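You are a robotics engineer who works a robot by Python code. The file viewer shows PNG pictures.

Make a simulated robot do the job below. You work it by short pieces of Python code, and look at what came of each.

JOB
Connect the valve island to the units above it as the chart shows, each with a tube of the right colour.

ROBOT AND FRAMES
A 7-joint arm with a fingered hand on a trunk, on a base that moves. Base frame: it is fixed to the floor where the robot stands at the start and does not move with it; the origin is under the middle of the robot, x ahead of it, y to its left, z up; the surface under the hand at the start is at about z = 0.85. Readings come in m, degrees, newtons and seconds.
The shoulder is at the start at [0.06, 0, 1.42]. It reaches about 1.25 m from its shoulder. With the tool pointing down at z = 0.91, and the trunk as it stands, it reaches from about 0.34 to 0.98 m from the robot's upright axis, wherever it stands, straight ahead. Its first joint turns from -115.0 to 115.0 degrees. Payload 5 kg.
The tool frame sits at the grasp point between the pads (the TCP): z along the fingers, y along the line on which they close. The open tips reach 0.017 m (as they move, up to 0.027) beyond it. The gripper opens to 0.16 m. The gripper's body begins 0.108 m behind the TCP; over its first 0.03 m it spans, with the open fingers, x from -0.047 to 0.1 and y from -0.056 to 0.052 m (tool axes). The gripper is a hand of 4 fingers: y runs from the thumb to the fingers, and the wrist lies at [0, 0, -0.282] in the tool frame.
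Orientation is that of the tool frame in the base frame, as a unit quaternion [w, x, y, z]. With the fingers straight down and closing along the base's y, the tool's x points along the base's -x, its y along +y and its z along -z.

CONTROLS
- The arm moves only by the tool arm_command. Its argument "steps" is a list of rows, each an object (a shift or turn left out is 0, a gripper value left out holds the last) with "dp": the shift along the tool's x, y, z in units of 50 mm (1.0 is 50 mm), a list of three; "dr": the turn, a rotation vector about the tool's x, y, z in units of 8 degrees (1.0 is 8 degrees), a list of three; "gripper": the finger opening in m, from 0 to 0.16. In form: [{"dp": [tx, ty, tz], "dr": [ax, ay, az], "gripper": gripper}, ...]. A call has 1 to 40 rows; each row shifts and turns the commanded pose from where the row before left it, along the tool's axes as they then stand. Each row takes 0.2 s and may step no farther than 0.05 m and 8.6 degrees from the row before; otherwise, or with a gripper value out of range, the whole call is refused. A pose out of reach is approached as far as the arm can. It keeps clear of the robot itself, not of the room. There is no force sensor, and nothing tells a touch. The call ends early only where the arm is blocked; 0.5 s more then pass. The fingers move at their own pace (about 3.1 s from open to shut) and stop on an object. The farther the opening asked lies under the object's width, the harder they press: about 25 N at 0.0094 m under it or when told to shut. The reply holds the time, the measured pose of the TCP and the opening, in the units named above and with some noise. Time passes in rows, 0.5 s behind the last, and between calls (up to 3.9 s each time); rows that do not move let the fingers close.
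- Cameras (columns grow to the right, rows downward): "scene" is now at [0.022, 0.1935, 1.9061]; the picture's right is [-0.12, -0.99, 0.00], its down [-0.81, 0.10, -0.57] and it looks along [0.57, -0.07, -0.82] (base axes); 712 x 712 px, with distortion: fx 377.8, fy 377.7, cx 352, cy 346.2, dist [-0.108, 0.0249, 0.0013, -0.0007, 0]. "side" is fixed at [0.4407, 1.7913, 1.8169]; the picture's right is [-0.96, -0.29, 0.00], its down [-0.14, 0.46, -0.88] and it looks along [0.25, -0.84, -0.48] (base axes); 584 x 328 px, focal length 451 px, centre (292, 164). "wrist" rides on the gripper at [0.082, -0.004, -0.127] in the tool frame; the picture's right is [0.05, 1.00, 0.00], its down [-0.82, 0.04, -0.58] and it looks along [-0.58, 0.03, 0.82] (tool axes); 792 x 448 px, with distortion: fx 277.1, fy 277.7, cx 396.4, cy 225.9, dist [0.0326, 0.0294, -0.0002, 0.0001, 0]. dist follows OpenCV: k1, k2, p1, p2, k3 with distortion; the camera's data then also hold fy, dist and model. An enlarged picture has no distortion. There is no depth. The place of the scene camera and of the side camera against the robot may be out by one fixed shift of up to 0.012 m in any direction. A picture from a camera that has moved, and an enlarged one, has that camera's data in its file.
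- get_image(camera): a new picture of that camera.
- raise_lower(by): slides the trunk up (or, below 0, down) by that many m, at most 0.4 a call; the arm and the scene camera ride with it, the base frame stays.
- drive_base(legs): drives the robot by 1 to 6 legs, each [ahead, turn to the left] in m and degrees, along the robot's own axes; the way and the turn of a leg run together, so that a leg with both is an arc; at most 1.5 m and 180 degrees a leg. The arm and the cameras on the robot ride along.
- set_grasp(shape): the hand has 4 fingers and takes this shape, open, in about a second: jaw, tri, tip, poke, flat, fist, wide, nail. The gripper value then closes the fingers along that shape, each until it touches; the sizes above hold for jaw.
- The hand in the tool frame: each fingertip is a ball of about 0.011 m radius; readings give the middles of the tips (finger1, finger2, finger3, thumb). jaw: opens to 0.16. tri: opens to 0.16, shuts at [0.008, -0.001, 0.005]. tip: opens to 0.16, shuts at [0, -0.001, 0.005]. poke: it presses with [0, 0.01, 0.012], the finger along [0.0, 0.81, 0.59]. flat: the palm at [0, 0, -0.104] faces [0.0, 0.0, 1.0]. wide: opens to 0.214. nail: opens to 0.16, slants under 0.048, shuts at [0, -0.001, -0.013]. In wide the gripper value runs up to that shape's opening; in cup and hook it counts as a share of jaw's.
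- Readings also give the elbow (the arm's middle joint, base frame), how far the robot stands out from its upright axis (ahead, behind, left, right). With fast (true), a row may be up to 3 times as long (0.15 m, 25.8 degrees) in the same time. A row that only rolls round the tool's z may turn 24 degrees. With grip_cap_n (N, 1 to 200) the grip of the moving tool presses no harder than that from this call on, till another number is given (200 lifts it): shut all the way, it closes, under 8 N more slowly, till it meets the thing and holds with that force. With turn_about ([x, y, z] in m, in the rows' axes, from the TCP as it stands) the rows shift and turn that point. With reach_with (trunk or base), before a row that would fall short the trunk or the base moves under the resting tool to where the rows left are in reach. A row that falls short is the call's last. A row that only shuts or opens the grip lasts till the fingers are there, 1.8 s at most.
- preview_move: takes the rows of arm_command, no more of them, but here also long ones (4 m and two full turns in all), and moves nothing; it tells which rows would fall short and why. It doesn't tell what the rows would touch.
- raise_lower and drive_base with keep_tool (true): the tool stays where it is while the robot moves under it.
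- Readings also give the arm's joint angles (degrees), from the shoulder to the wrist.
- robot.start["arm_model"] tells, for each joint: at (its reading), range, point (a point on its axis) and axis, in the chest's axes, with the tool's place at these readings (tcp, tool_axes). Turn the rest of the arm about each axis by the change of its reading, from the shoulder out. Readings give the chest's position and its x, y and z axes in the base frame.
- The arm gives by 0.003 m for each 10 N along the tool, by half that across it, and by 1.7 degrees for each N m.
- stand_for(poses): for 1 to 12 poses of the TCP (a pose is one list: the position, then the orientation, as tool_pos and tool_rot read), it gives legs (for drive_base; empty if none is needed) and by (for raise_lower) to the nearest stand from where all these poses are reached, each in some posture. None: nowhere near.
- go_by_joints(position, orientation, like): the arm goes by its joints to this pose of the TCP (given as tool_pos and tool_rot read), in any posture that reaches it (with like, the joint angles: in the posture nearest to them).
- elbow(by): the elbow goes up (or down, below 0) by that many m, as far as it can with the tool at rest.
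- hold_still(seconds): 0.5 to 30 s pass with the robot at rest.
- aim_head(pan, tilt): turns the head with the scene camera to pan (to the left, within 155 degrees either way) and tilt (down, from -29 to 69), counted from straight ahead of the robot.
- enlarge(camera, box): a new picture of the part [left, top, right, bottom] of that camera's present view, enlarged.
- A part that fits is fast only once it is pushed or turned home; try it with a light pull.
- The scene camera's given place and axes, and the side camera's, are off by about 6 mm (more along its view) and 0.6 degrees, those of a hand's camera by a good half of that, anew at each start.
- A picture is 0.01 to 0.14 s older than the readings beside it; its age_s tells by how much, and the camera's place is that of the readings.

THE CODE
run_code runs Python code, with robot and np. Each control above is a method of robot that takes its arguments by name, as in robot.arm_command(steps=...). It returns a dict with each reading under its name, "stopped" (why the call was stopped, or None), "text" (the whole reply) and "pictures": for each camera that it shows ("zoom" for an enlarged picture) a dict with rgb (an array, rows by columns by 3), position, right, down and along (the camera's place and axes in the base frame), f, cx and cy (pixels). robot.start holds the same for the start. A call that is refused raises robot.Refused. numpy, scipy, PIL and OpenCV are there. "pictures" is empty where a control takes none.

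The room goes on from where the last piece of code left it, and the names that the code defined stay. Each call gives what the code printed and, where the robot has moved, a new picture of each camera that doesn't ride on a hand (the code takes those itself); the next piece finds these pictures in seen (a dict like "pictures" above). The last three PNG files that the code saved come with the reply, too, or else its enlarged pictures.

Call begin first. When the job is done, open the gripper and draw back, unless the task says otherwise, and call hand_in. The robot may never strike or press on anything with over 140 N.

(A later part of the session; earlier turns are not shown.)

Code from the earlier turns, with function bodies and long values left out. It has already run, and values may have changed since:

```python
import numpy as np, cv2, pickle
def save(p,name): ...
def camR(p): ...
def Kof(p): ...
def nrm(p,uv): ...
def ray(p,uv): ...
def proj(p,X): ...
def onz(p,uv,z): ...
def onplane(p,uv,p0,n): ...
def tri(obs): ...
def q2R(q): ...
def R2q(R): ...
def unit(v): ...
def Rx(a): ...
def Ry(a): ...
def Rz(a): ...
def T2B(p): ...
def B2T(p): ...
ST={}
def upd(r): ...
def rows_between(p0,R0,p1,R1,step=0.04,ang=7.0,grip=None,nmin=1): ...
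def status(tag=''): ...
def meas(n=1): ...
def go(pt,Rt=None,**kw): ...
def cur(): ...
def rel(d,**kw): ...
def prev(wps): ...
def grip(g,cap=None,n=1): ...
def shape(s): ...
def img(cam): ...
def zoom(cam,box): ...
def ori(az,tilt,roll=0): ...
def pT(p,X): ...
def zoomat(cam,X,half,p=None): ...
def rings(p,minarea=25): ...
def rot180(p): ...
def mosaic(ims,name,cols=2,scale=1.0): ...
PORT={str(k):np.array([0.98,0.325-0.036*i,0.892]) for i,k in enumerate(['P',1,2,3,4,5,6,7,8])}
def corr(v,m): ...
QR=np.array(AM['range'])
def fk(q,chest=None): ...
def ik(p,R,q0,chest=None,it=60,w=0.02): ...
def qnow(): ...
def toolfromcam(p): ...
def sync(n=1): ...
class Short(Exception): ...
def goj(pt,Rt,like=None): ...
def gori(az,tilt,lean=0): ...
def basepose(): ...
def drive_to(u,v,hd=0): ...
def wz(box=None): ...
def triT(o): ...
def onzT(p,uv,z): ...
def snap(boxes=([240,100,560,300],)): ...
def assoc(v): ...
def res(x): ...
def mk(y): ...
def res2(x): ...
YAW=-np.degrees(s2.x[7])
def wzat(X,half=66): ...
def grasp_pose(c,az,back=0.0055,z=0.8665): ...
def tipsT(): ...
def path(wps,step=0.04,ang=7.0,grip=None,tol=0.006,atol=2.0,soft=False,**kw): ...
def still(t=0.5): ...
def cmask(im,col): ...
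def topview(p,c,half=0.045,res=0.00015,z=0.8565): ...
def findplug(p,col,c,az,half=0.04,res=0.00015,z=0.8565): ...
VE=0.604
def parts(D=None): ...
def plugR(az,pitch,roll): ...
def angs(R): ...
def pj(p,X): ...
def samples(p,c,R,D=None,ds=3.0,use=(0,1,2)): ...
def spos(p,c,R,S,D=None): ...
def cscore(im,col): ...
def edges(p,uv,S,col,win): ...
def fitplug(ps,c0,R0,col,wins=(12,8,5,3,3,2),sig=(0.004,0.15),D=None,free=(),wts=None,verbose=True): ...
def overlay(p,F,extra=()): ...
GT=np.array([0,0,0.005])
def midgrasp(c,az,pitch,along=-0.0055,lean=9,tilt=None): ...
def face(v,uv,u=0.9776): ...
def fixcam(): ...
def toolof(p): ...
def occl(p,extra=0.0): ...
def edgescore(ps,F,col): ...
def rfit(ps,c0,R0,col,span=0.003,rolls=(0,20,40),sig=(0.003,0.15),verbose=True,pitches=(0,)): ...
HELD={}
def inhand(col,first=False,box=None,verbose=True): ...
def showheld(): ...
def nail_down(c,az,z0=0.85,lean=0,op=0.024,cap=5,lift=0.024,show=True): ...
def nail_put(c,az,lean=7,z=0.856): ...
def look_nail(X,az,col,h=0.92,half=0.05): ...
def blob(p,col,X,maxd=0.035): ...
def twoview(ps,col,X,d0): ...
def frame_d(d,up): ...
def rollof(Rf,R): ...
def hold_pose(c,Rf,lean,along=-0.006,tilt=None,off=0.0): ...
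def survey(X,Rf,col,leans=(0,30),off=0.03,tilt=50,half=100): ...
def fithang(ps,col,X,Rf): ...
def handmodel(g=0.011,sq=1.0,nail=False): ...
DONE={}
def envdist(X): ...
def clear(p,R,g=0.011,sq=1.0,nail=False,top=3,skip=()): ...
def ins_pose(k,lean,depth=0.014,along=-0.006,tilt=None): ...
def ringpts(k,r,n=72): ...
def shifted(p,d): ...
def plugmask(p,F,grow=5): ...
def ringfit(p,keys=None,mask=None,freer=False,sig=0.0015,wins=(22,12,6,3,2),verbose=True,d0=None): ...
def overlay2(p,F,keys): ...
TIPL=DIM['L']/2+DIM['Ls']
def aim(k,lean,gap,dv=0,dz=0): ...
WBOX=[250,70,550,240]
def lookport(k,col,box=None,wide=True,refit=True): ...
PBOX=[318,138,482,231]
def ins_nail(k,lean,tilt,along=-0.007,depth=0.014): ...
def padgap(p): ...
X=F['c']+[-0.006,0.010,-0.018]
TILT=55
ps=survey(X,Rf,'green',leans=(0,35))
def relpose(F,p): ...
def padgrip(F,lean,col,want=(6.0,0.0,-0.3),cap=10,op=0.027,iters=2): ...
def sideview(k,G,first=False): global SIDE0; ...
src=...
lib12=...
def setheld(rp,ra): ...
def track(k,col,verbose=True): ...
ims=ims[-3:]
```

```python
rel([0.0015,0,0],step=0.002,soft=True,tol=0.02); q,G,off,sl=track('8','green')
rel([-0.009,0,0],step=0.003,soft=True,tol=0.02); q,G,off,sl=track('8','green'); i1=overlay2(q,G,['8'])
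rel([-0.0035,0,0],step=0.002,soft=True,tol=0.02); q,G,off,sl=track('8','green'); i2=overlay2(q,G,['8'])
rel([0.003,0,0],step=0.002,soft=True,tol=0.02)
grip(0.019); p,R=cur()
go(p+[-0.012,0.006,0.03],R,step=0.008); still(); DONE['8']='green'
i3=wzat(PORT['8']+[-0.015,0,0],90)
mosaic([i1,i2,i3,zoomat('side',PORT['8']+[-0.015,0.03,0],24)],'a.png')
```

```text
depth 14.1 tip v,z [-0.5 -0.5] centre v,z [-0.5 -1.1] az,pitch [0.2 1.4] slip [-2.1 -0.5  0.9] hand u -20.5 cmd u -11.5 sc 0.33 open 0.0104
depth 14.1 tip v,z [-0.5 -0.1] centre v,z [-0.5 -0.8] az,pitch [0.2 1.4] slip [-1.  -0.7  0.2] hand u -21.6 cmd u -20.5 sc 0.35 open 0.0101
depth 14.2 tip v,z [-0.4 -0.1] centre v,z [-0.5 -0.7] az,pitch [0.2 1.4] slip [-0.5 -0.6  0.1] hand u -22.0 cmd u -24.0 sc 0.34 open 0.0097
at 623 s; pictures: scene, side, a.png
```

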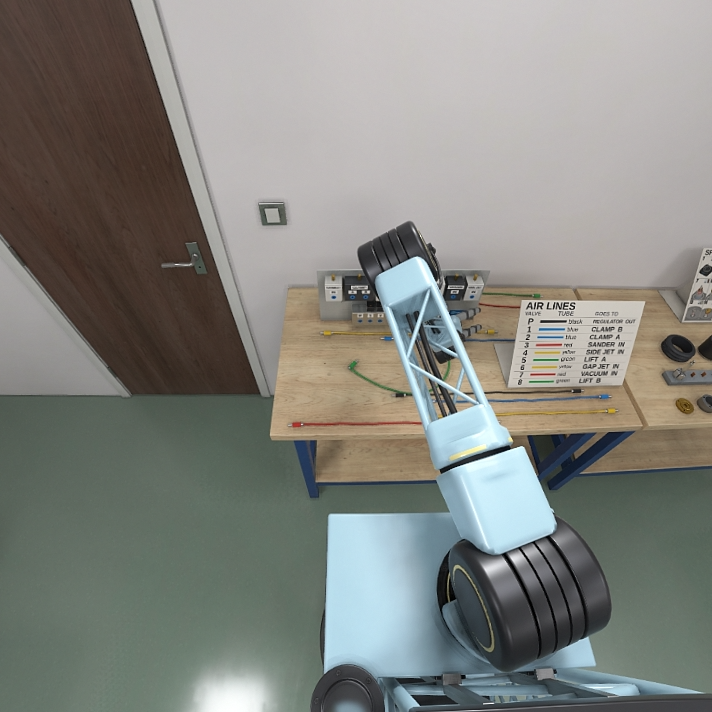

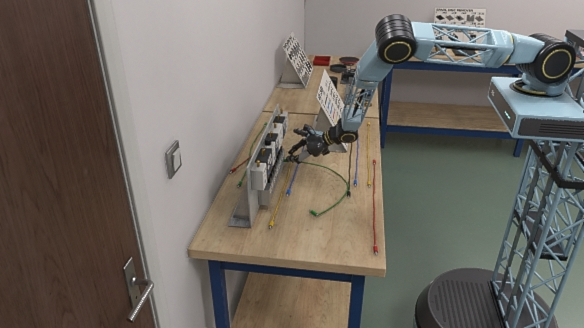

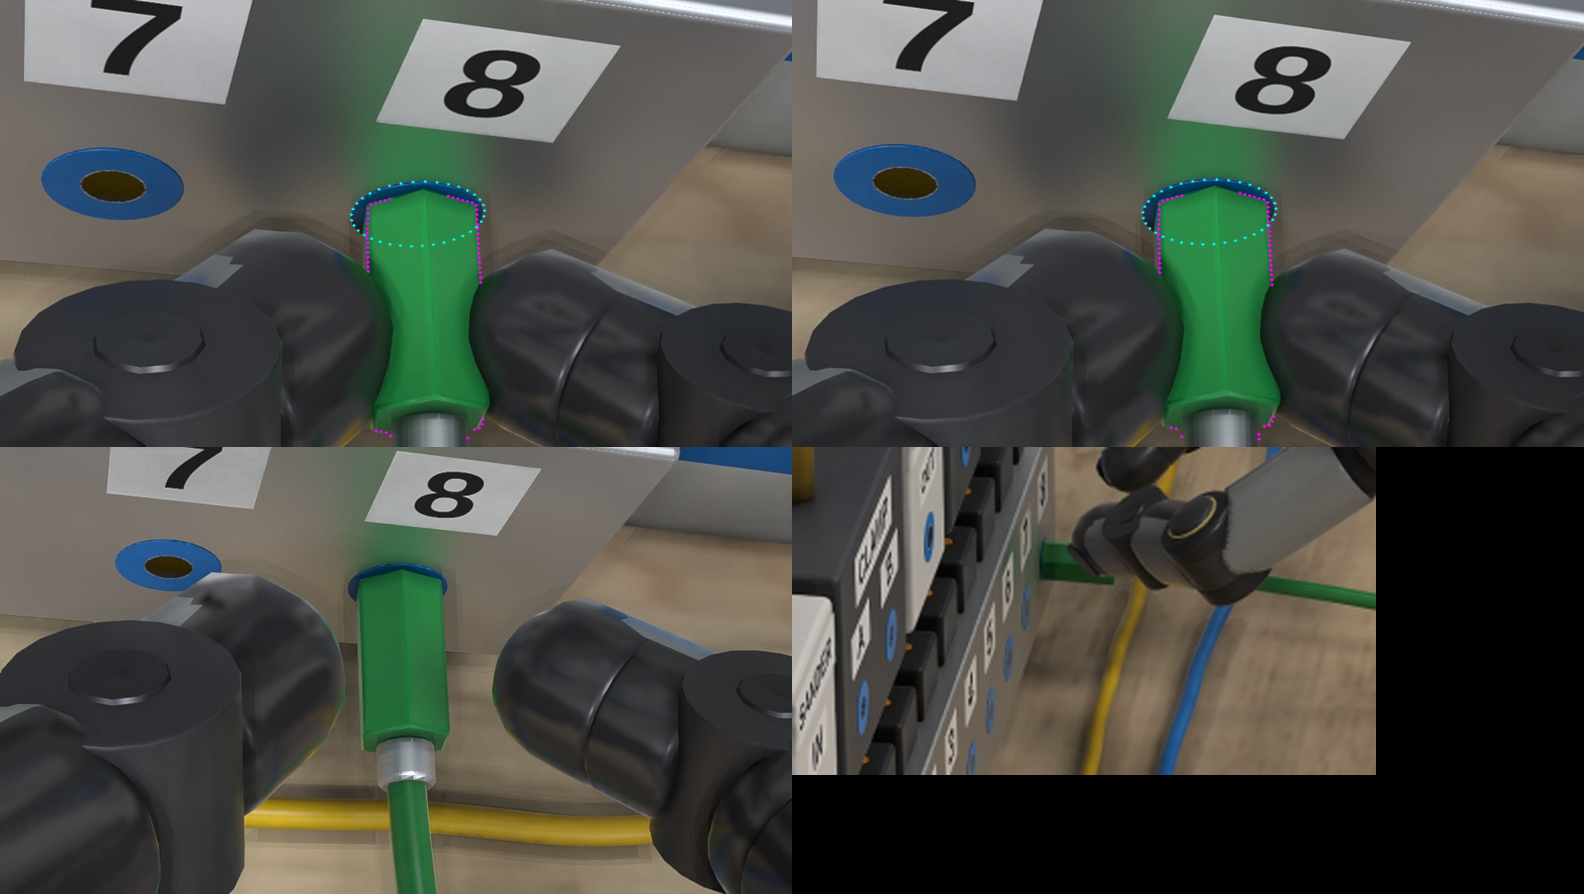

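```python
lib13=r'''
def elbow_up():
    if abs(qnow()[2])>35: upd(robot.elbow(by=0.3))
def look_nail(X,az,col,h=0.92,half=0.05,z=0.8565):
    go([X[0],X[1],h],gori(az,0,0),grip=0.07); still()
    a=wzat([X[0],X[1],z],125); return findplug(a,col,X[:2],az,half=half,z=z)
def nail_down(c,az,z0=0.85,lean=0,op=0.024,cap=5,lift=0.024):
    R=gori(az,0,lean); p=np.array([c[0],c[1],z0])+Rz(az)@[0,-0.001,0]
    go(p+[0,0,0.03],R,grip=op,step=0.02); p=p-(B2T(ST['p'])+toolof(wz())[0])/2+cur()[0]
    go(p+[0,0,0.008],R,step=0.01); go(p+[0,0,0.0003],R,step=0.004,soft=True)
    r=grip(0.0,cap=cap,n=2); rel([0,0,lift],step=0.008,soft=True); still(); ft=ST['r']['fingertips']; print('nail hold: opening',ST['r']['opening'],'tips apart %.1f'%((ft[1][1]-ft[3][1])*1000))
    return wz([316,170,476,260])
def hang_at(P,az,over=0.095,lean=7):
    """nail-held plug: set it out beyond an edge. P: point on the edge, az: outward direction"""
    d=Rz(az)[:,0]; P=np.array([P[0],P[1],0.85]); Rd=lambda a: Rz(az)@Ry(a)@Rz(-az)@gori(az,0,lean)
    path([(P+[0,0,0.04],Rd(0)),(P+d*over+[0,0,0.01],Rd(5))],step=0.015)
    go(P+d*(over-0.014)+[0,0,-0.04],Rd(25),step=0.008,ang=4,soft=True)
    grip(0.012); grip(0.034); rel(d*0.025+[0,0,0.07],step=0.012)
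def findhang(col,X,az):
    """two wide wrist views from above give the hanging plug's place"""
    ps=[]
    for l in (0,25):
        p,R=hold_pose(np.array(X),plugR(az,-50,0),l,off=0.075,tilt=45); go(p,R,grip=0.11,step=0.025); still(1.0); ps.append(occl(wzat(X,170),0.002))
    return ps,twoview(ps,col,np.array(X),plugR(az,-60,0)[:,0])
def bestlean(F,cands=None):
    l0=-(F['roll']+30); out=[]
    for l in l0+60*np.arange(-1,3):
        for dl in (0,-3,3,-6,6):
            p,R=hold_pose(F['c'],F['Rf'],l+dl); cl=min(clear(p,R,0.027,0)[0],clear(p,R,0.011,1)[0]); out.append((min(cl[0],8)-abs(dl)*1.0-abs(l-25)*0.03,round(float(l+dl),1),dl,cl))
    b=max(out); print('lean',b[1:]); return b[1],b[3][0]
'''
open('lib13.py','w').write(lib13); exec(lib13)
path([([0.85,0.10,1.02],gori(10,45,10)),([0.70,0.35,1.03],gori(70,10,0))],grip=0.07); elbow_up(); shape('nail'); status()
c,az,tv=look_nail([0.59,0.525],90,'red')
a=nail_down(c,az)
hang_at([0.65,VE],90); shape('tip')
X=np.array([0.65,0.675,0.785]); ps,r=findhang('red',X,90)
mosaic([a]+ps,'a.png'); save(zoomat('scene',[0.65,0.62,0.84],45),'b.png')
```

```text
T [0.6992 0.3499 1.0311] z [ 0.054  0.158 -0.986] x [0.334 0.928 0.167] open 0.1589 q [-31.9, 50.7, -22.4, 111.6, -117.3, -28.2, 158.9] t 627.0
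plug red [0.5904 0.5209] az 92.5 L,W 0.0287 0.0145
nail hold: opening 0.0053 tips apart 29.2
pose err [-0.0026 -0.0613  0.0188] 3.33
clock: 638.6
tool_pos: [0.5473, 0.7254, 0.8788]
tool_rot: [0.052, 0.65, 0.758, 0.038]
opening: 0.0053
shape: nail
fingertips: [[0.0305, 0.101, 0.0018], [0.0008, 0.0115, -0.0123], [-0.0301, 0.1009, 0.002], [-0.0003, -0.0177, -0.0141]]
joint angles: [-80.4, 85.9, -56.3, 90.1, -95.8, -49.1, 172.4]
elbow: [0.1277, 0.6784, 1.4087]
out of reach, approached as far as the arm can: row 10 (row 10: joint 7 at its end (1 is at the shoulder); short by 0.01 m and 1.0 degrees)
joints allow a turn about the tool's z of: [0.0, -340.0]
trunk travel left (down, up): [-0.777, 0.213]
robot x, y, heading: [0.0152, 0.1738, 7.7]
stands out: [0.718, 0.31, 0.586, 0.35]
chest position: [0.0129, 0.1755, 1.3974]
chest axes: [[0.9912, 0.1324, -0.0002], [-0.1324, 0.9912, -0.0002], [0.0002, 0.0003, 1.0]]
head pan, tilt: [0.1, 51.9]
Traceback (most recent call last):
  File "code82", line 37, in <module>
    hang_at([0.65,VE],90); shape('tip')
    ~~~~~~~^^^^^^^^^^^^^^
Short
at 639 s; pictures: scene, side, 846_zoom.png, 854_zoom.png
```

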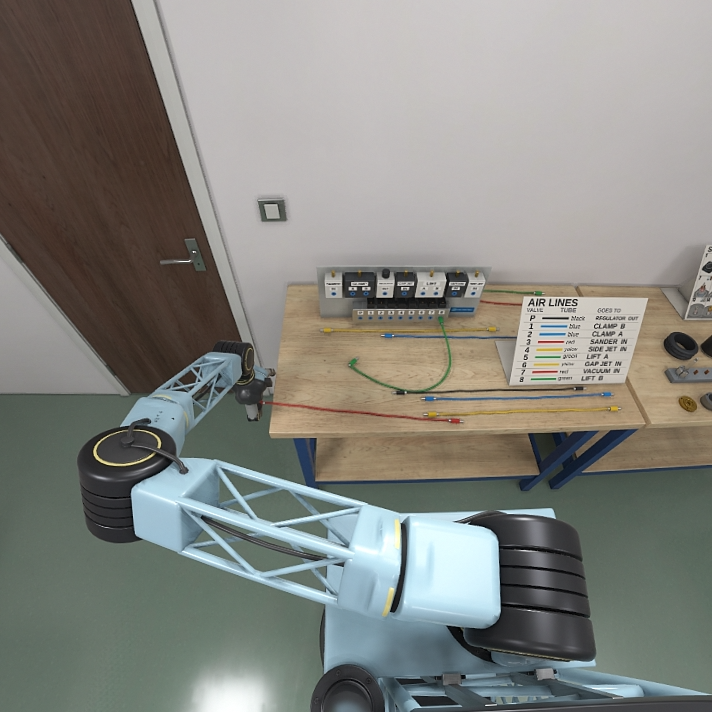

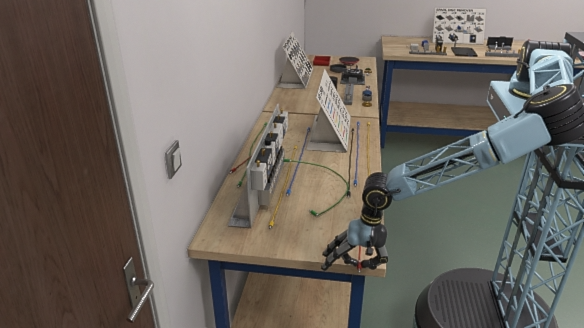

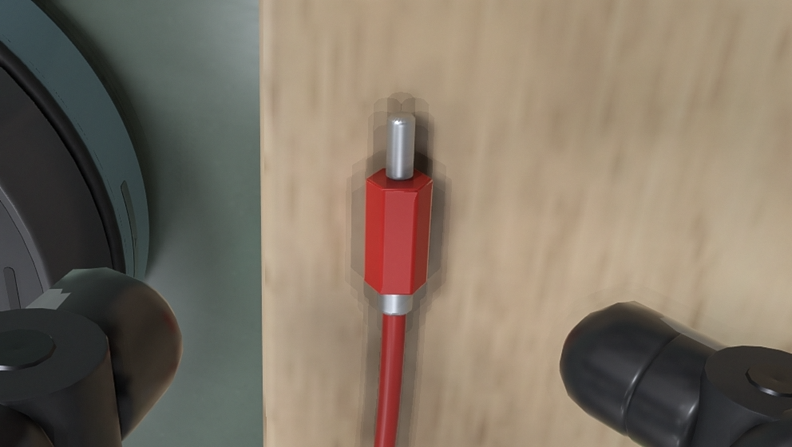

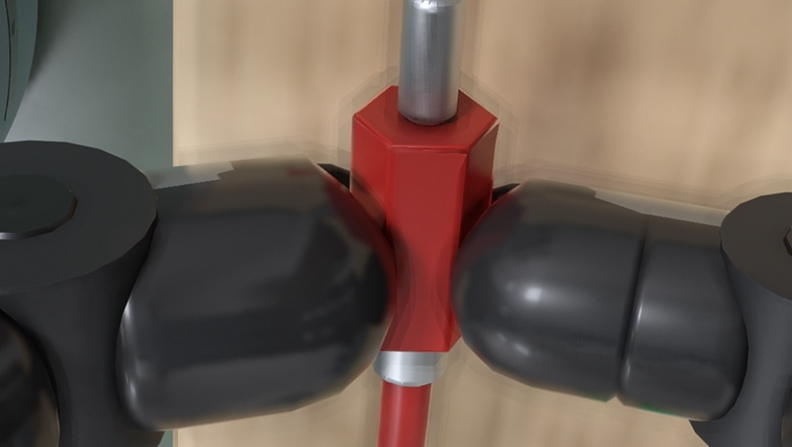

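```python
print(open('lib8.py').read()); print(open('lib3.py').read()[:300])
import inspect
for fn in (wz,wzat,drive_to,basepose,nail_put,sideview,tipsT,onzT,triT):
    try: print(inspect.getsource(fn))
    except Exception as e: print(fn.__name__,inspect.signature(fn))
status(); print(QR); print(ST['r']['text'])
save(img('scene'),'a.png'); save(img('wrist'),'b.png'); save(zoomat('side',[0.65,0.5,0.9],110),'c.png')
```

```text
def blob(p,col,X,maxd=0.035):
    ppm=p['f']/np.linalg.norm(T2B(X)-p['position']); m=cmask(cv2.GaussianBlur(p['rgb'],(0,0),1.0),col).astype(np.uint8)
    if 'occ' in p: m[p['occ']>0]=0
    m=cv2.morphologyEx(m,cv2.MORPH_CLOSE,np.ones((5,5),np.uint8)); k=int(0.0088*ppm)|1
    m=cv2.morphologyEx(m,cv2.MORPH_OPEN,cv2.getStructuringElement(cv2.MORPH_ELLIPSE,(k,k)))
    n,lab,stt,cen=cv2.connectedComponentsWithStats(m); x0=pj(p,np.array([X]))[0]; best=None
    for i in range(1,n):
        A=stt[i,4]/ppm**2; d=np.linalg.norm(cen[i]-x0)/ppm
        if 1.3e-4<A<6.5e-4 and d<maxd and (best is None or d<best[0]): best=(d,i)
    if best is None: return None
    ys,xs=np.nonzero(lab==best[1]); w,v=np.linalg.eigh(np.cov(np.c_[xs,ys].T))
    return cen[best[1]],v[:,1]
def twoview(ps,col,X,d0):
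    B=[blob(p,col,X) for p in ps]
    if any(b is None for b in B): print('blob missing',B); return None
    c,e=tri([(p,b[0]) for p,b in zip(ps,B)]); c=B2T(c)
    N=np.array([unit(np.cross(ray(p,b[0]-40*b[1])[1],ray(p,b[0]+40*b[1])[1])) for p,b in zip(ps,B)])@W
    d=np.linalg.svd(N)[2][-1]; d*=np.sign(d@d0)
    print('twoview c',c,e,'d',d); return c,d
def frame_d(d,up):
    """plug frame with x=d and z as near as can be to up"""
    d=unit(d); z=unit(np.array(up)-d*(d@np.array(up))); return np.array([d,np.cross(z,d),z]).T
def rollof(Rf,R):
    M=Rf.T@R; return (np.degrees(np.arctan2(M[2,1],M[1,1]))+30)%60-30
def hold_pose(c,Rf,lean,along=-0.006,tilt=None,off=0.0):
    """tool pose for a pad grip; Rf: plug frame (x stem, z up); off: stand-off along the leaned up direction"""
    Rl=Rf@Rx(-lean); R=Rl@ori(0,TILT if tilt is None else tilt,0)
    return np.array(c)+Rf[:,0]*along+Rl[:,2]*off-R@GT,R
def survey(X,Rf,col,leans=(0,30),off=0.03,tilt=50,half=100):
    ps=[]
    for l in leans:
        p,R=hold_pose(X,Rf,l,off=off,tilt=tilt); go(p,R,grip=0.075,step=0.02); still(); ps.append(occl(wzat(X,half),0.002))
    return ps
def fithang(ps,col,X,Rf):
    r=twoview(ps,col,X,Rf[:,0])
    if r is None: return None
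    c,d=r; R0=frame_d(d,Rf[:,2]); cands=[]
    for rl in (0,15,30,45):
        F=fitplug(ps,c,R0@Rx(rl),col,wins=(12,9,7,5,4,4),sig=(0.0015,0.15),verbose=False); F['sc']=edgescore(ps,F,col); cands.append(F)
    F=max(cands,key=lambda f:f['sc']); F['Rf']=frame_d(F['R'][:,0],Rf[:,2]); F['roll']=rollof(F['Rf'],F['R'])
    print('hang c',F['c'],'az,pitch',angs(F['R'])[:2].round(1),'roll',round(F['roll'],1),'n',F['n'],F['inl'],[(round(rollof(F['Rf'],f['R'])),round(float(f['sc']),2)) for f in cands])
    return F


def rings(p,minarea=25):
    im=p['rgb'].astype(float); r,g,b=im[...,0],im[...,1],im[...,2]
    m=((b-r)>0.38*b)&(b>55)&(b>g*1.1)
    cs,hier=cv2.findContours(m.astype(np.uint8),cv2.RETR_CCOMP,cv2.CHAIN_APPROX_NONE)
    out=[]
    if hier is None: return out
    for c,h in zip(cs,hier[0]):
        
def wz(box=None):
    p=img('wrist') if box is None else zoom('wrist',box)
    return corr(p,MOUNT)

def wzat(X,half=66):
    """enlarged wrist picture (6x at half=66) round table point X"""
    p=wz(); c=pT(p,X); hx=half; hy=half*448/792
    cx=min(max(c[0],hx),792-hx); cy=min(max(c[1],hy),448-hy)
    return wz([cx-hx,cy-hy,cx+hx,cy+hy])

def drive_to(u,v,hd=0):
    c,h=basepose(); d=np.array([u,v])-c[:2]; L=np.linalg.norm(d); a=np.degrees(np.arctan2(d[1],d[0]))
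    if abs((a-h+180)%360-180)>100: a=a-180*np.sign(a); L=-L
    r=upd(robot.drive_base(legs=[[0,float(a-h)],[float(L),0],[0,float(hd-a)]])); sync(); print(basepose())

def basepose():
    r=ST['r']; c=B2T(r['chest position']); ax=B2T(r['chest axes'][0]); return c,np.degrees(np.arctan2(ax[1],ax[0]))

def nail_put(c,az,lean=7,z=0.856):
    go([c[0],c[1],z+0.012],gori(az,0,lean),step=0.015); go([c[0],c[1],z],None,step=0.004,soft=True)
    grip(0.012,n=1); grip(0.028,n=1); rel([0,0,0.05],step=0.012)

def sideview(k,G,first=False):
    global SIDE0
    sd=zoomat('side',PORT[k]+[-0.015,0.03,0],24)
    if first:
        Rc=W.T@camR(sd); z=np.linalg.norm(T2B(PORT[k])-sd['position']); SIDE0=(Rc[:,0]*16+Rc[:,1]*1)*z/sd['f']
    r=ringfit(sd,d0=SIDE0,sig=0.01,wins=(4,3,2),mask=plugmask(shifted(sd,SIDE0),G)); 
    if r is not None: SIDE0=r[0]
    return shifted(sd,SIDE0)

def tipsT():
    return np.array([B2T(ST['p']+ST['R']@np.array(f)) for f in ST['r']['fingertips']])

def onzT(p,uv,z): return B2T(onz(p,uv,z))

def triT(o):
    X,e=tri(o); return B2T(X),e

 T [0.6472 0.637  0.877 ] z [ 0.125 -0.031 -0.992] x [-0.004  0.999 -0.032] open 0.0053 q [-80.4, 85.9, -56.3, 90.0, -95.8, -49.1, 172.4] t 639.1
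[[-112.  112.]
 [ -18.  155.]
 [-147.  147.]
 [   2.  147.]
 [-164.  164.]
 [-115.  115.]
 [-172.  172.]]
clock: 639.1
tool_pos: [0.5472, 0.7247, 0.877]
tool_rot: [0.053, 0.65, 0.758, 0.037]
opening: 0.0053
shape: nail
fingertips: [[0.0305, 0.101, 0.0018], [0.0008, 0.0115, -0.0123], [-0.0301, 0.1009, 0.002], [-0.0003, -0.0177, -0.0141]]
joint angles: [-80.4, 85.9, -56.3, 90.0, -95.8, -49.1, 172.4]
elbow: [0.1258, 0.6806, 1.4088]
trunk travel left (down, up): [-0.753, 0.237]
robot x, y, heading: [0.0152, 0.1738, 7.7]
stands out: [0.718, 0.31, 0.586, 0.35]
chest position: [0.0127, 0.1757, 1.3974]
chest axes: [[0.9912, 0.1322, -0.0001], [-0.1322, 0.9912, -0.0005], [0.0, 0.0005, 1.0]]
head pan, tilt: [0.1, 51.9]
at 639 s; pictures: a.png, b.png, c.png
```

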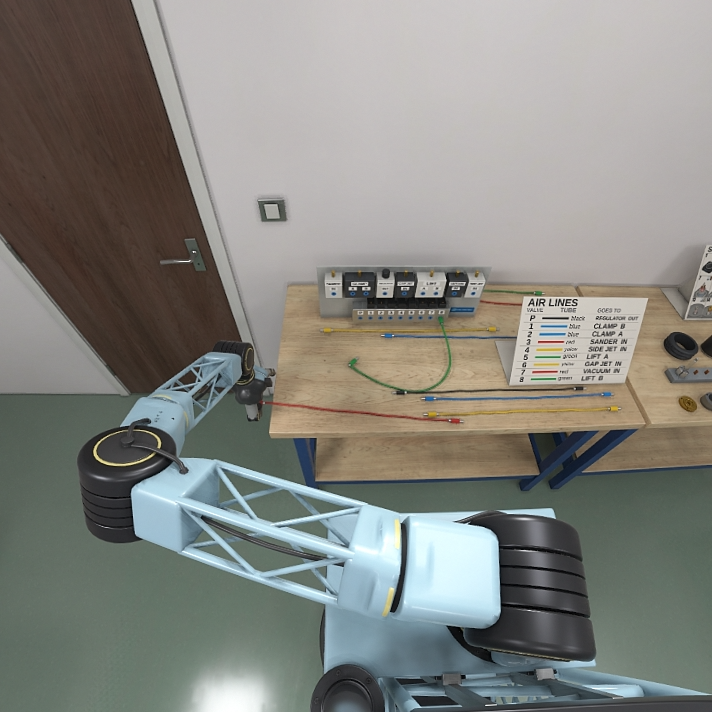

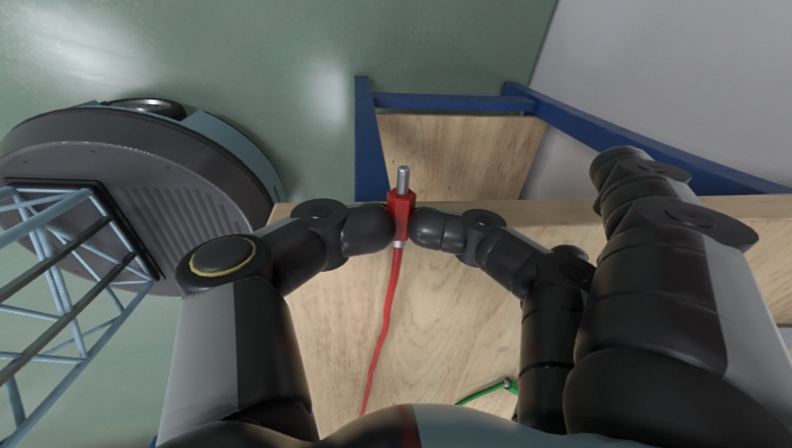

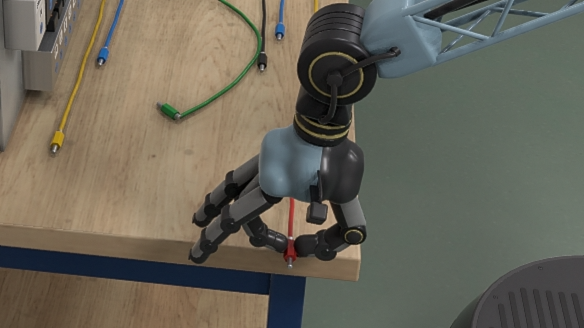

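```python
def Rhang(az,a,lean=7,tw=0): return Rz(tw)@Rz(az)@Ry(a)@Rz(-az)@gori(az,0,lean)
P=np.array([0.65,VE,0.85])
for tw in (0,10,-10,20,-20):
    wps=[(cur()[0],Rhang(90,2,7,tw)),(P+[0,0.095,0.01],Rhang(90,5,7,tw)),(P+[0,0.081,-0.04],Rhang(90,25,7,tw))]
    print(tw,prev(wps)[:300].replace('\n',' | '))
    q=qnow()
    for p,R in wps:
        q,e=ik(np.array(p),R,q,w=0.0); print('   ',q.round(0),round(e,4))
```

```text
0 would fall short: row 2, 3 (row 2: joint 7 at its end (1 is at the shoulder); short by 0.064 m and 4.0 degrees; another posture of the arm reaches the last pose; with reach_with the robot looks for a place from which the rows are in reach) | fingertips at the last pose, as now bent (base frame): [[0.6
    [-81.  87. -58.  90. -95. -51. 172.] 0.0037
    [-85.  99. -71.  78. -90. -63. 172.] 0.0706
    [-82. 117. -94.  58. -91. -82. 172.] 0.1683
10 would fall short: row 2, 3 (row 2: the arm would meet the robot's body; short by 0.007 m and 1.0 degrees; another posture of the arm reaches the last pose; with reach_with the robot looks for a place from which the rows are in reach) | fingertips at the last pose, as now bent (base frame): [[0.629, 0.
    [-80.  85. -55.  91. -95. -48. 161.] 0.0
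    [-83.  94. -64.  80. -95. -56. 172.] 0.0115
    [-85. 118. -92.  63. -91. -78. 172.] 0.1123
-10 would fall short: row 1, 2, 3 (row 1: joint 7 at its end (1 is at the shoulder); short by 0.0 m and 10.0 degrees; another posture of the arm reaches the last pose; with reach_with the robot looks for a place from which the rows are in reach) | fingertips at the last pose, as now bent (base frame): [[0
    [-84.  93. -65.  89. -90. -58. 172.] 0.0632
    [-85. 101. -73.  77. -90. -66. 172.] 0.1297
    [-78. 116. -95.  53. -91. -86. 172.] 0.2229
20 would fall short: row 3 (row 3: the arm would meet the robot's body; short by 0.029 m and 12.0 degrees; another posture of the arm reaches the last pose; with reach_with the robot looks for a place from which the rows are in reach) | fingertips at the last pose, as now bent (base frame): [[0.616, 0.84
    [-79.  84. -55.  92. -93. -47. 149.] 0.0
    [ -81.   89.  -57.   81. -100.  -49.  163.] 0.0
    [-88. 117. -88.  67. -91. -72. 172.] 0.0544
-20 would fall short: row 1, 2, 3 (row 1: joint 7 at its end (1 is at the shoulder); short by 0.0 m and 20.0 degrees; another posture of the arm reaches the last pose; with reach_with the robot looks for a place from which the rows are in reach) | fingertips at the last pose, as now bent (base frame): [[0
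    [-84.  94. -67.  88. -90. -61. 172.] 0.123
    [-84. 102. -75.  75. -90. -68. 172.] 0.1874
    [-75. 115. -94.  49. -91. -89. 172.] 0.2766
at 639 s; pictures: scene, side
```

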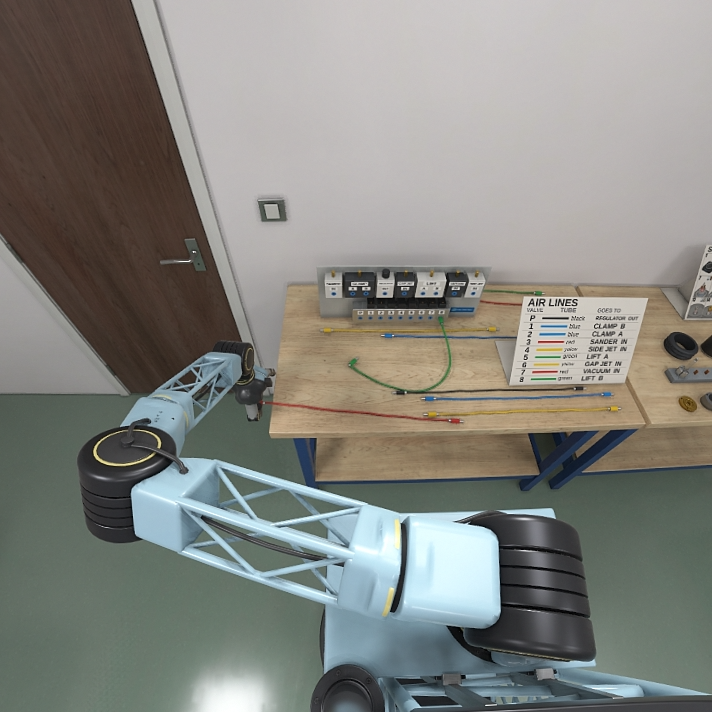

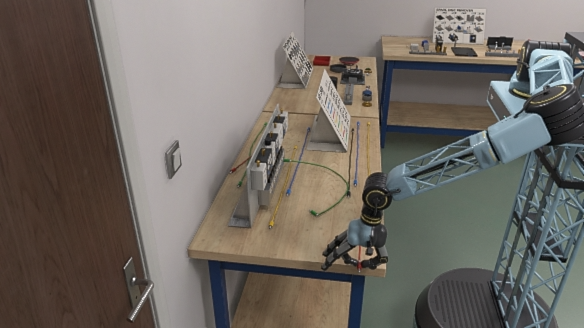

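```python
go(cur()[0],Rhang(90,0,7,20),step=0.015); status()
go(P+[0,0.092,0.008],Rhang(90,0,7,20),step=0.015); status()
go(P+[0,0.084,-0.03],Rhang(90,3,7,22),step=0.008,soft=True); status()
a=wz()
grip(0.012); grip(0.034); rel([0,0.01,0.08],step=0.012,soft=True); still(1.0); status()
mosaic([a,wz()],'a.png',cols=1); save(zoomat('side',[0.65,0.62,0.82],70),'c.png')
```

```text
T [0.647  0.6375 0.8774] z [ 0.111  0.038 -0.993] x [-0.34   0.94  -0.002] open 0.0053 q [-78.3, 83.6, -53.5, 91.9, -91.9, -47.6, 147.1] t 640.2
 T [0.6523 0.698  0.8581] z [ 0.112  0.043 -0.993] x [-0.344  0.939  0.002] open 0.0053 q [-78.3, 86.8, -53.6, 82.8, -95.4, -48.2, 156.2] t 641.6
 T [0.6522 0.6884 0.8202] z [ 0.128 -0.002 -0.992] x [-0.371  0.927 -0.05 ] open 0.0048 q [-78.4, 90.6, -53.3, 80.2, -96.4, -46.4, 157.3] t 643.0
 T [0.6525 0.698  0.8999] z [ 0.129 -0.    -0.992] x [-0.371  0.927 -0.049] open 0.0334 q [-80.6, 84.7, -56.4, 84.2, -100.1, -50.0, 158.1] t 649.1
at 649 s; pictures: scene, side, a.png, c.png
```

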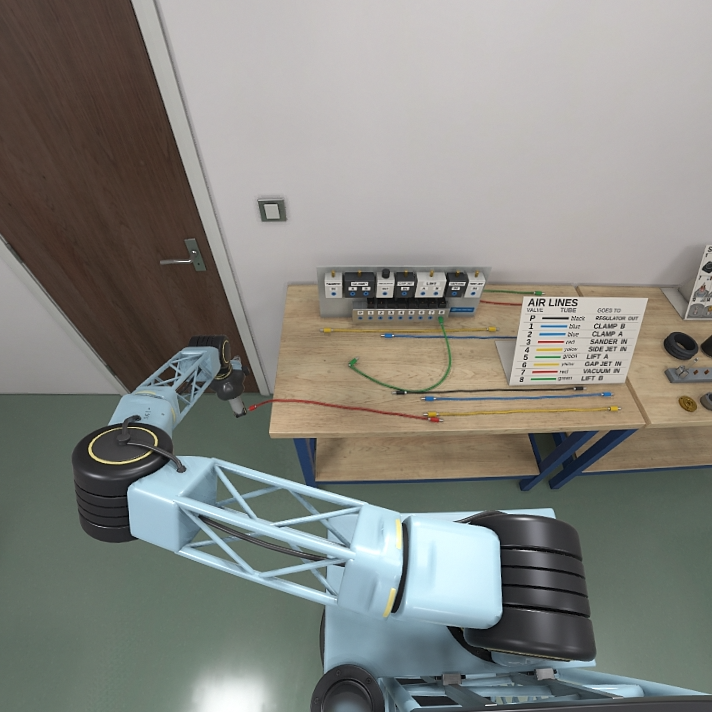

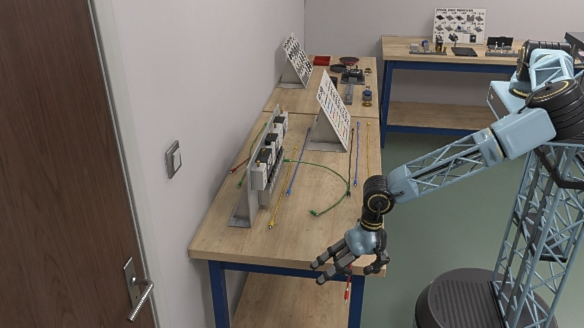

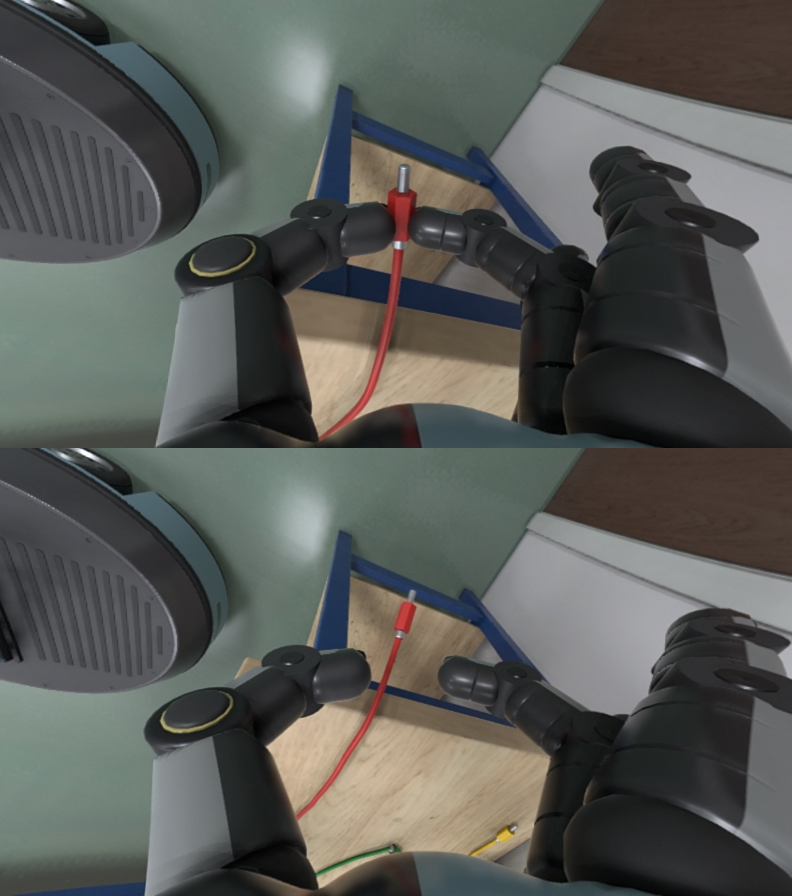

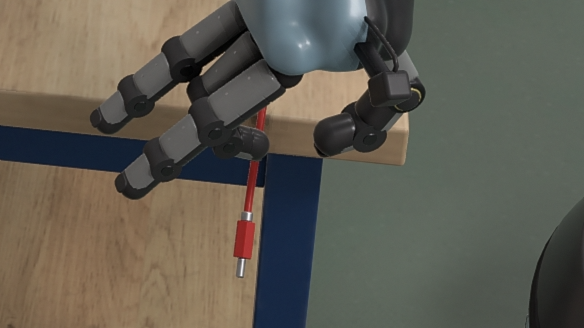

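```python
w=wz(); sd=zoomat('side',[0.65,0.62,0.82],70)
X,e=triT([(w,(405,618-448)),(sd,(244,240))]); print(X,e)
Xs,e=triT([(w,(413,592-448)),(sd,(240,276))]); print(Xs,e, unit(Xs-X))
rel([0,0,0.10]); shape('tip'); status()
d=unit(Xs-X); Rf=frame_d(d,[0,1,1])
for l in (-10,25,55):
    p,R=hold_pose(X,Rf,l)
    for q0 in ([-50,65,0,92,-4,22,55],[-50,65,0,92,90,-50,50],[-50,65,0,92,-90,50,-50],[-50,65,0,92,0,-50,0],[-50,65,0,92,0,50,0]):
        q,e=ik(p,R,q0); print(l,q.round(0),round(e,4))
```

```text
[0.6794 0.6779 0.7926] [0.0023, 0.0023]
[0.6804 0.6979 0.7767] [0.0023, 0.0023] [ 0.0394  0.7818 -0.6222]
 T [0.6511 0.6982 0.9979] z [ 0.129 -0.    -0.992] x [-0.371  0.927 -0.049] open 0.1595 q [-82.9, 77.6, -60.9, 88.6, -104.8, -54.5, 158.6] t 651.0
-10 [-24.  79.  18.  78.  -3.  20.  38.] 0.0
-10 [-27.  78.  14.  78.  10.  20.  28.] 0.0
-10 [ -32.   77.    5.   78. -149.  -22. -167.] 0.0
-10 [-28.  78.  11.  78.  16.  20.  23.] 0.0
-10 [-31.  77.   7.  78.  27.  21.  15.] 0.0
25 [-40.  74.   1.  91. -17. -10.  39.] 0.0
25 [-38.  74.   3.  91.  -8. -10.  29.] 0.0
25 [-41.  74.  -1.  91. -25. -11.  49.] 0.0
25 [-35.  74.   7.  91.   5. -10.  12.] 0.0
25 [-34.  75.   8.  91.  11. -10.   5.] 0.0
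55 [-62.  81. -23.  98. -10. -38.  35.] 0.0
55 [-57.  79. -17.  98.  -8. -37.  26.] 0.0
55 [-65.  83. -27.  98. -12. -39.  41.] 0.0
55 [-43.  77.  -1.  98.   0. -36.   1.] 0.0
55 [-43.  77.  -1.  98.   1. -36.   1.] 0.0
at 651 s; pictures: scene, side, 883_zoom.png
```

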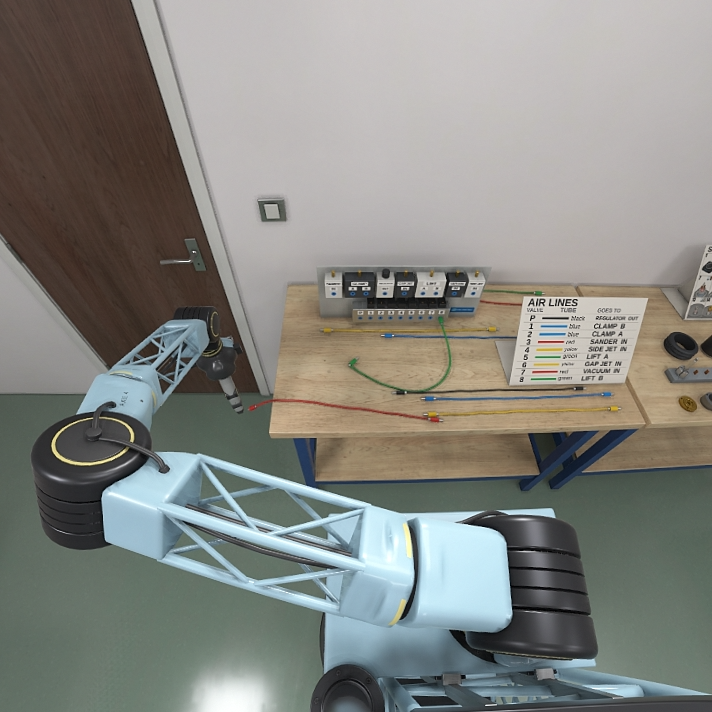

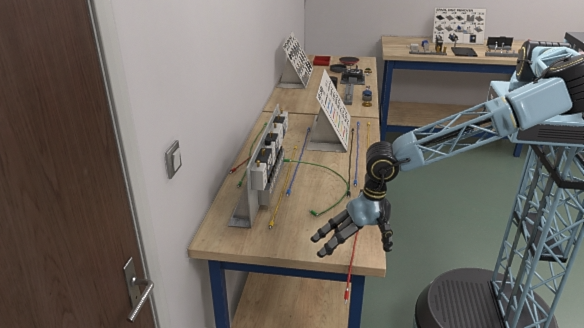

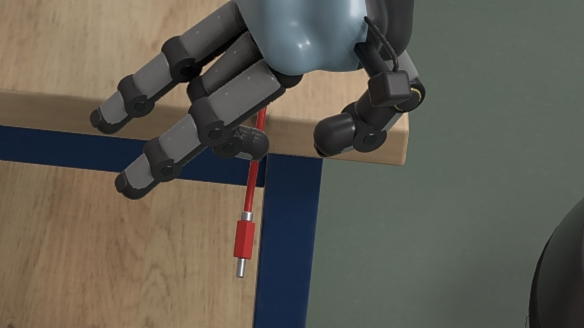

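```python
go([0.58,0.60,1.08],None,soft=True)
p,R=hold_pose(X,Rf,35,off=0.03,tilt=50)
goj([0.58,0.62,1.05],R,like=[-42,68,0,95,0,-20,10]); status()
go(p+[0,0.02,0.06],R,grip=0.075); status()
ps=survey(X,Rf,'red',leans=(40,10)); status()
F=fithang(ps,'red',X,Rf)
mosaic([overlay(p,F) for p in ps],'a.png',cols=1)
l,cl=bestlean(F)
```

```text
T [0.5796 0.6201 1.0493] z [ 0.402  0.265 -0.876] x [-0.42   0.904  0.081] open 0.1597 q [-52.8, 43.3, -7.4, 122.9, 8.0, -14.1, 15.9] t 657.1
 T [0.6592 0.7069 0.8778] z [ 0.396  0.256 -0.882] x [-0.417  0.906  0.076] open 0.0887 q [-52.0, 67.8, -6.7, 96.6, 9.6, -11.6, 16.7] t 658.8
 T [0.6721 0.691  0.824 ] z [ 0.144  0.203 -0.969] x [-0.111  0.976  0.188] open 0.0752 q [-40.5, 73.6, 1.9, 84.1, 12.9, 8.5, 21.9] t 662.7
twoview c [0.6757 0.6808 0.7942] [0.0005, 0.0005] d [ 0.0497  0.7532 -0.6559]
hang c [0.6754 0.6805 0.7953] az,pitch [ 85.9 -41.9] roll 26.2 n 371 333 [(9, 0.25), (9, 0.25), (26, 0.3), (26, 0.3)]
lean (3.8, 0, (17.4, 'top', 'f3p'))
at 663 s; pictures: scene, side, a.png
```

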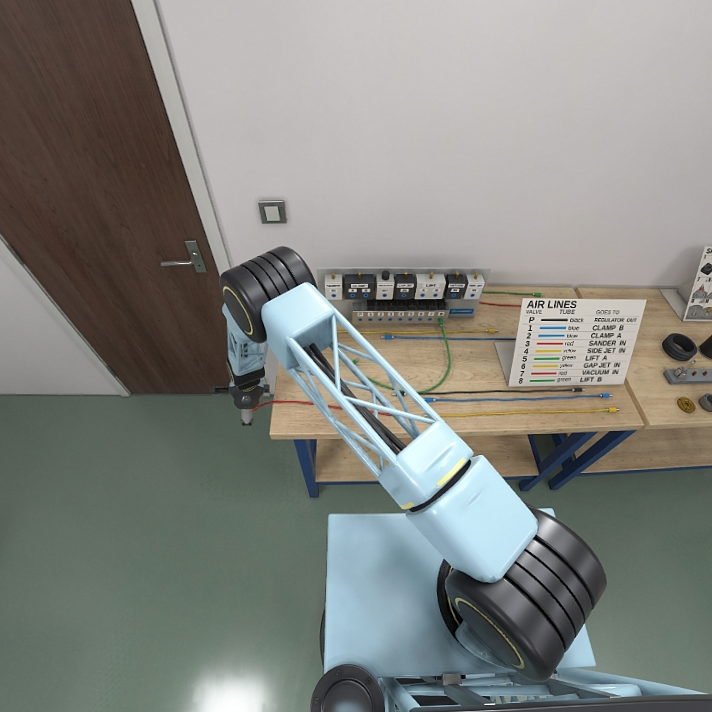

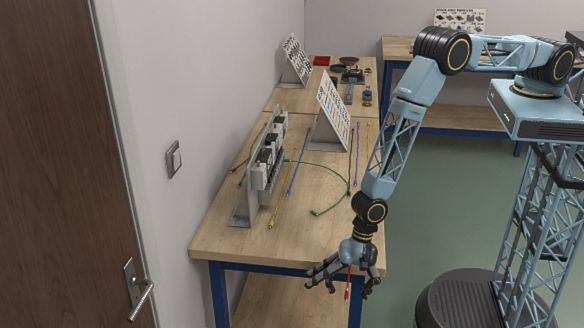

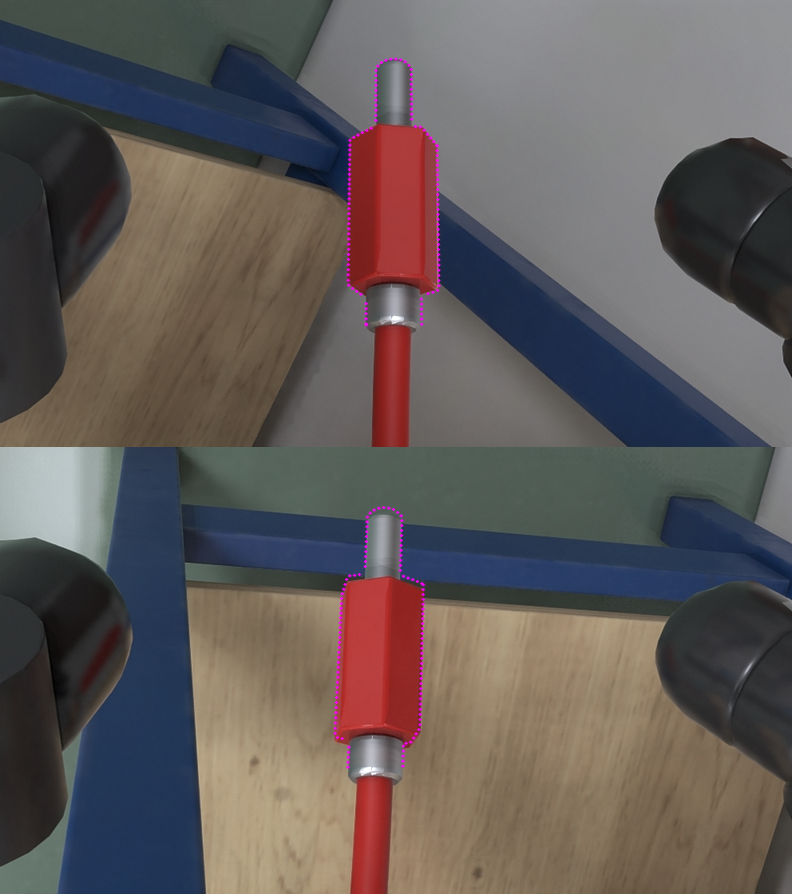

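```python
ims=padgrip(F,l,'red'); status()
mosaic(ims,'a.png',cols=1)
```

```text
open pinch: plug at [ 6.6 -1.3 -1.1] [  0.1  -0.2 -29.7] two-view [6.4 0.2 0.6] score 0.31
open pinch: plug at [6.2 0.7 0.5] [  0.1  -0.1 -29. ] two-view [6.3 2.1 2.9] score 0.33
open pinch: plug at [ 5.8 -0.2 -1. ] [  0.1   0.1 -29.2] two-view [5.7 1.2 0.4] score 0.33
held: rel. to grasp point (along,left,up) mm [ 5.08  1.56 -0.34] yaw,pitch,roll [  1.6  -0.4 -26.4] open 0.0097
   score 0.28 n 192 175
 T [0.6752 0.6761 0.8037] z [ 0.08   0.226 -0.971] x [-0.024  0.974  0.224] open 0.0097 q [-35.7, 75.9, 5.4, 82.1, 14.0, 10.9, 21.5] t 670.2
at 670 s; pictures: scene, side, a.png
```

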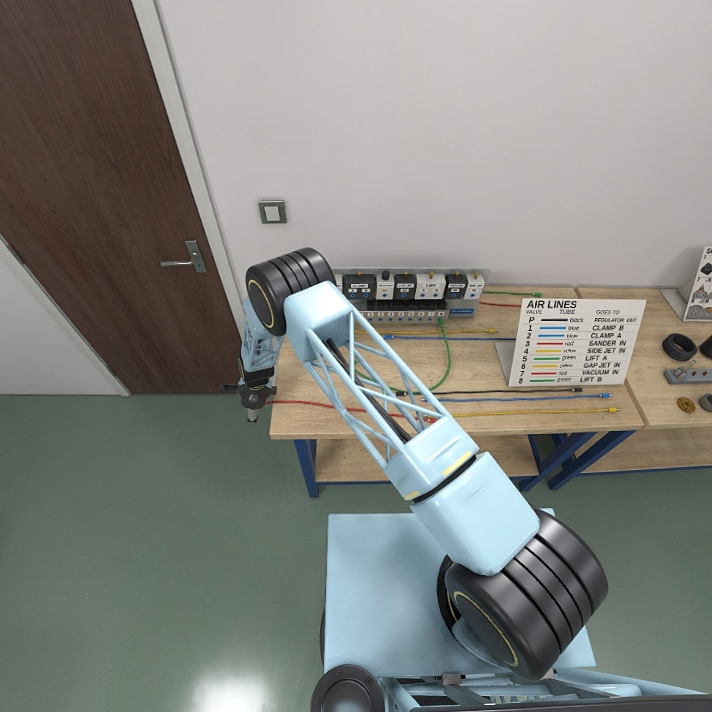

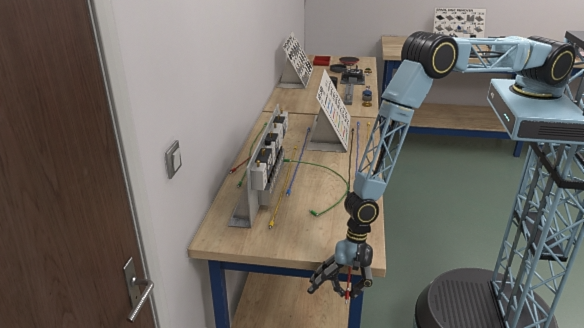

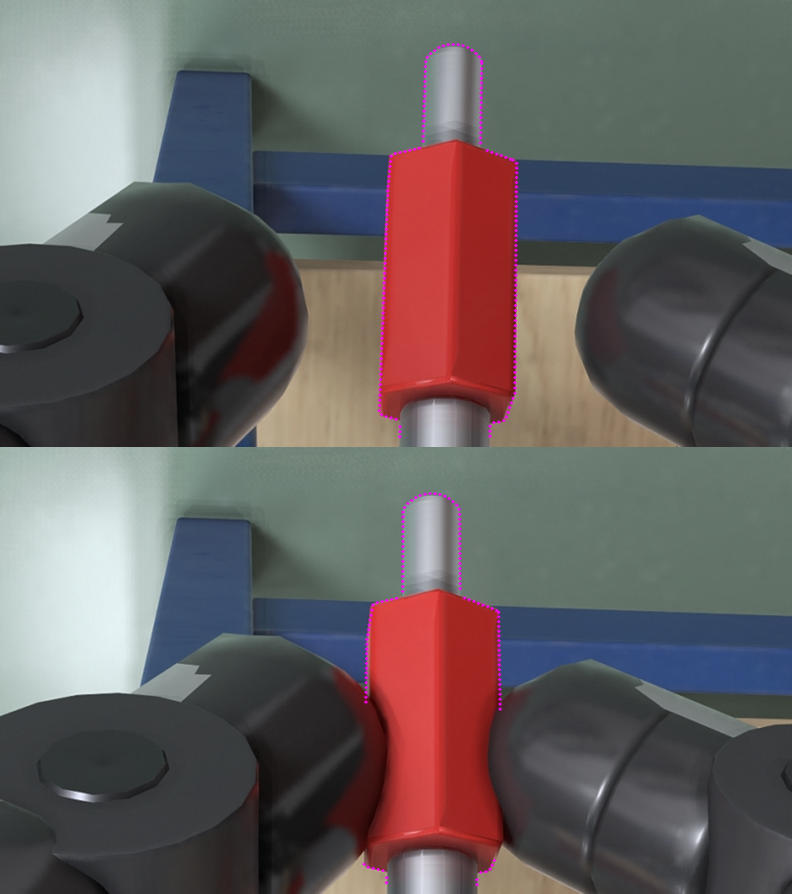

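```python
import time
def carry(wps,col,step=0.025,ang=5):
    ims=[]
    for p,R in wps:
        go(p,R,step=step,ang=ang); a,Fh=inhand(col); ims.append(overlay(a,Fh)); print('   q',qnow().round(0))
        M=ori(0,TILT,0); rp=M@(HELD['c']-GT)*1000
        if abs(rp[2])>3.5 or ST['r']['opening']<0.006 or Fh['sc']<0.12: print('GRIP DOUBTFUL'); mosaic(ims,'a.png',scale=0.5); raise Short()
    return ims
wps=[([0.675,0.68,0.90],gori(88,40,5)),([0.68,0.58,1.0],gori(70,55,10)),([0.74,0.35,1.02],gori(30,55,20)),([0.86,0.12,0.98],gori(0,55,27))]
print(prev(wps)[:200])
ims=carry(wps,'red'); mosaic(ims,'a.png',scale=0.5)
for l in (20,25,28,30,33,36): print(l,clear(*aim('7',l,-0.014)))
```

```text
every row is in reach
fingertips at the last pose, as now bent (base frame): [[0.86, 0.163, 1.052], [0.84, 0.232, 0.982], [0.83, 0.136, 1.008], [0.834, 0.26, 0.969]]
held: rel. to grasp point (along,left,up) mm [ 5.2   1.45 -0.63] yaw,pitch,roll [  1.7   1.6 -29.2] open 0.0096
   score 0.25 n 168 152
   q [-2. 79. 40. 96.  1. -4.  4.]
held: rel. to grasp point (along,left,up) mm [ 5.1   1.49 -0.35] yaw,pitch,roll [  1.7   3.3 -29.1] open 0.0093
   score 0.26 n 201 186
   q [ 22.  82.  52. 117.  -8. -27.   4.]
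held: rel. to grasp point (along,left,up) mm [ 5.36  1.23 -0.85] yaw,pitch,roll [  2.8   4.5 -25.1] open 0.0098
   score 0.29 n 191 186
   q [ 32.  80.  48. 129.   2. -66.   8.]
held: rel. to grasp point (along,left,up) mm [ 6.07  0.59 -1.98] yaw,pitch,roll [ 4.   9.1 29.8] open 0.0098
   score 0.21 n 186 166
   q [ 36.  83.  44. 112.  13. -72.  10.]
20 [(2.6, 'island', 'thn'), (3.1, 'plug8', 'f2n'), (16.5, 'sol', 'f1p')]
25 [(2.6, 'island', 'thn'), (3.2, 'plug8', 'f2n'), (13.7, 'sol', 'f1')]
28 [(2.6, 'island', 'thn'), (3.5, 'plug8', 'f2n'), (12.2, 'sol', 'f1')]
30 [(2.6, 'island', 'thn'), (3.7, 'plug8', 'f2n'), (11.7, 'sol', 'f1')]
33 [(2.6, 'island', 'thn'), (4.2, 'plug8', 'f2n'), (11.3, 'sol', 'f1')]
36 [(2.6, 'island', 'thn'), (4.9, 'plug8', 'f2n'), (10.2, 'sol', 'f1')]
at 682 s; pictures: scene, side, a.png
```

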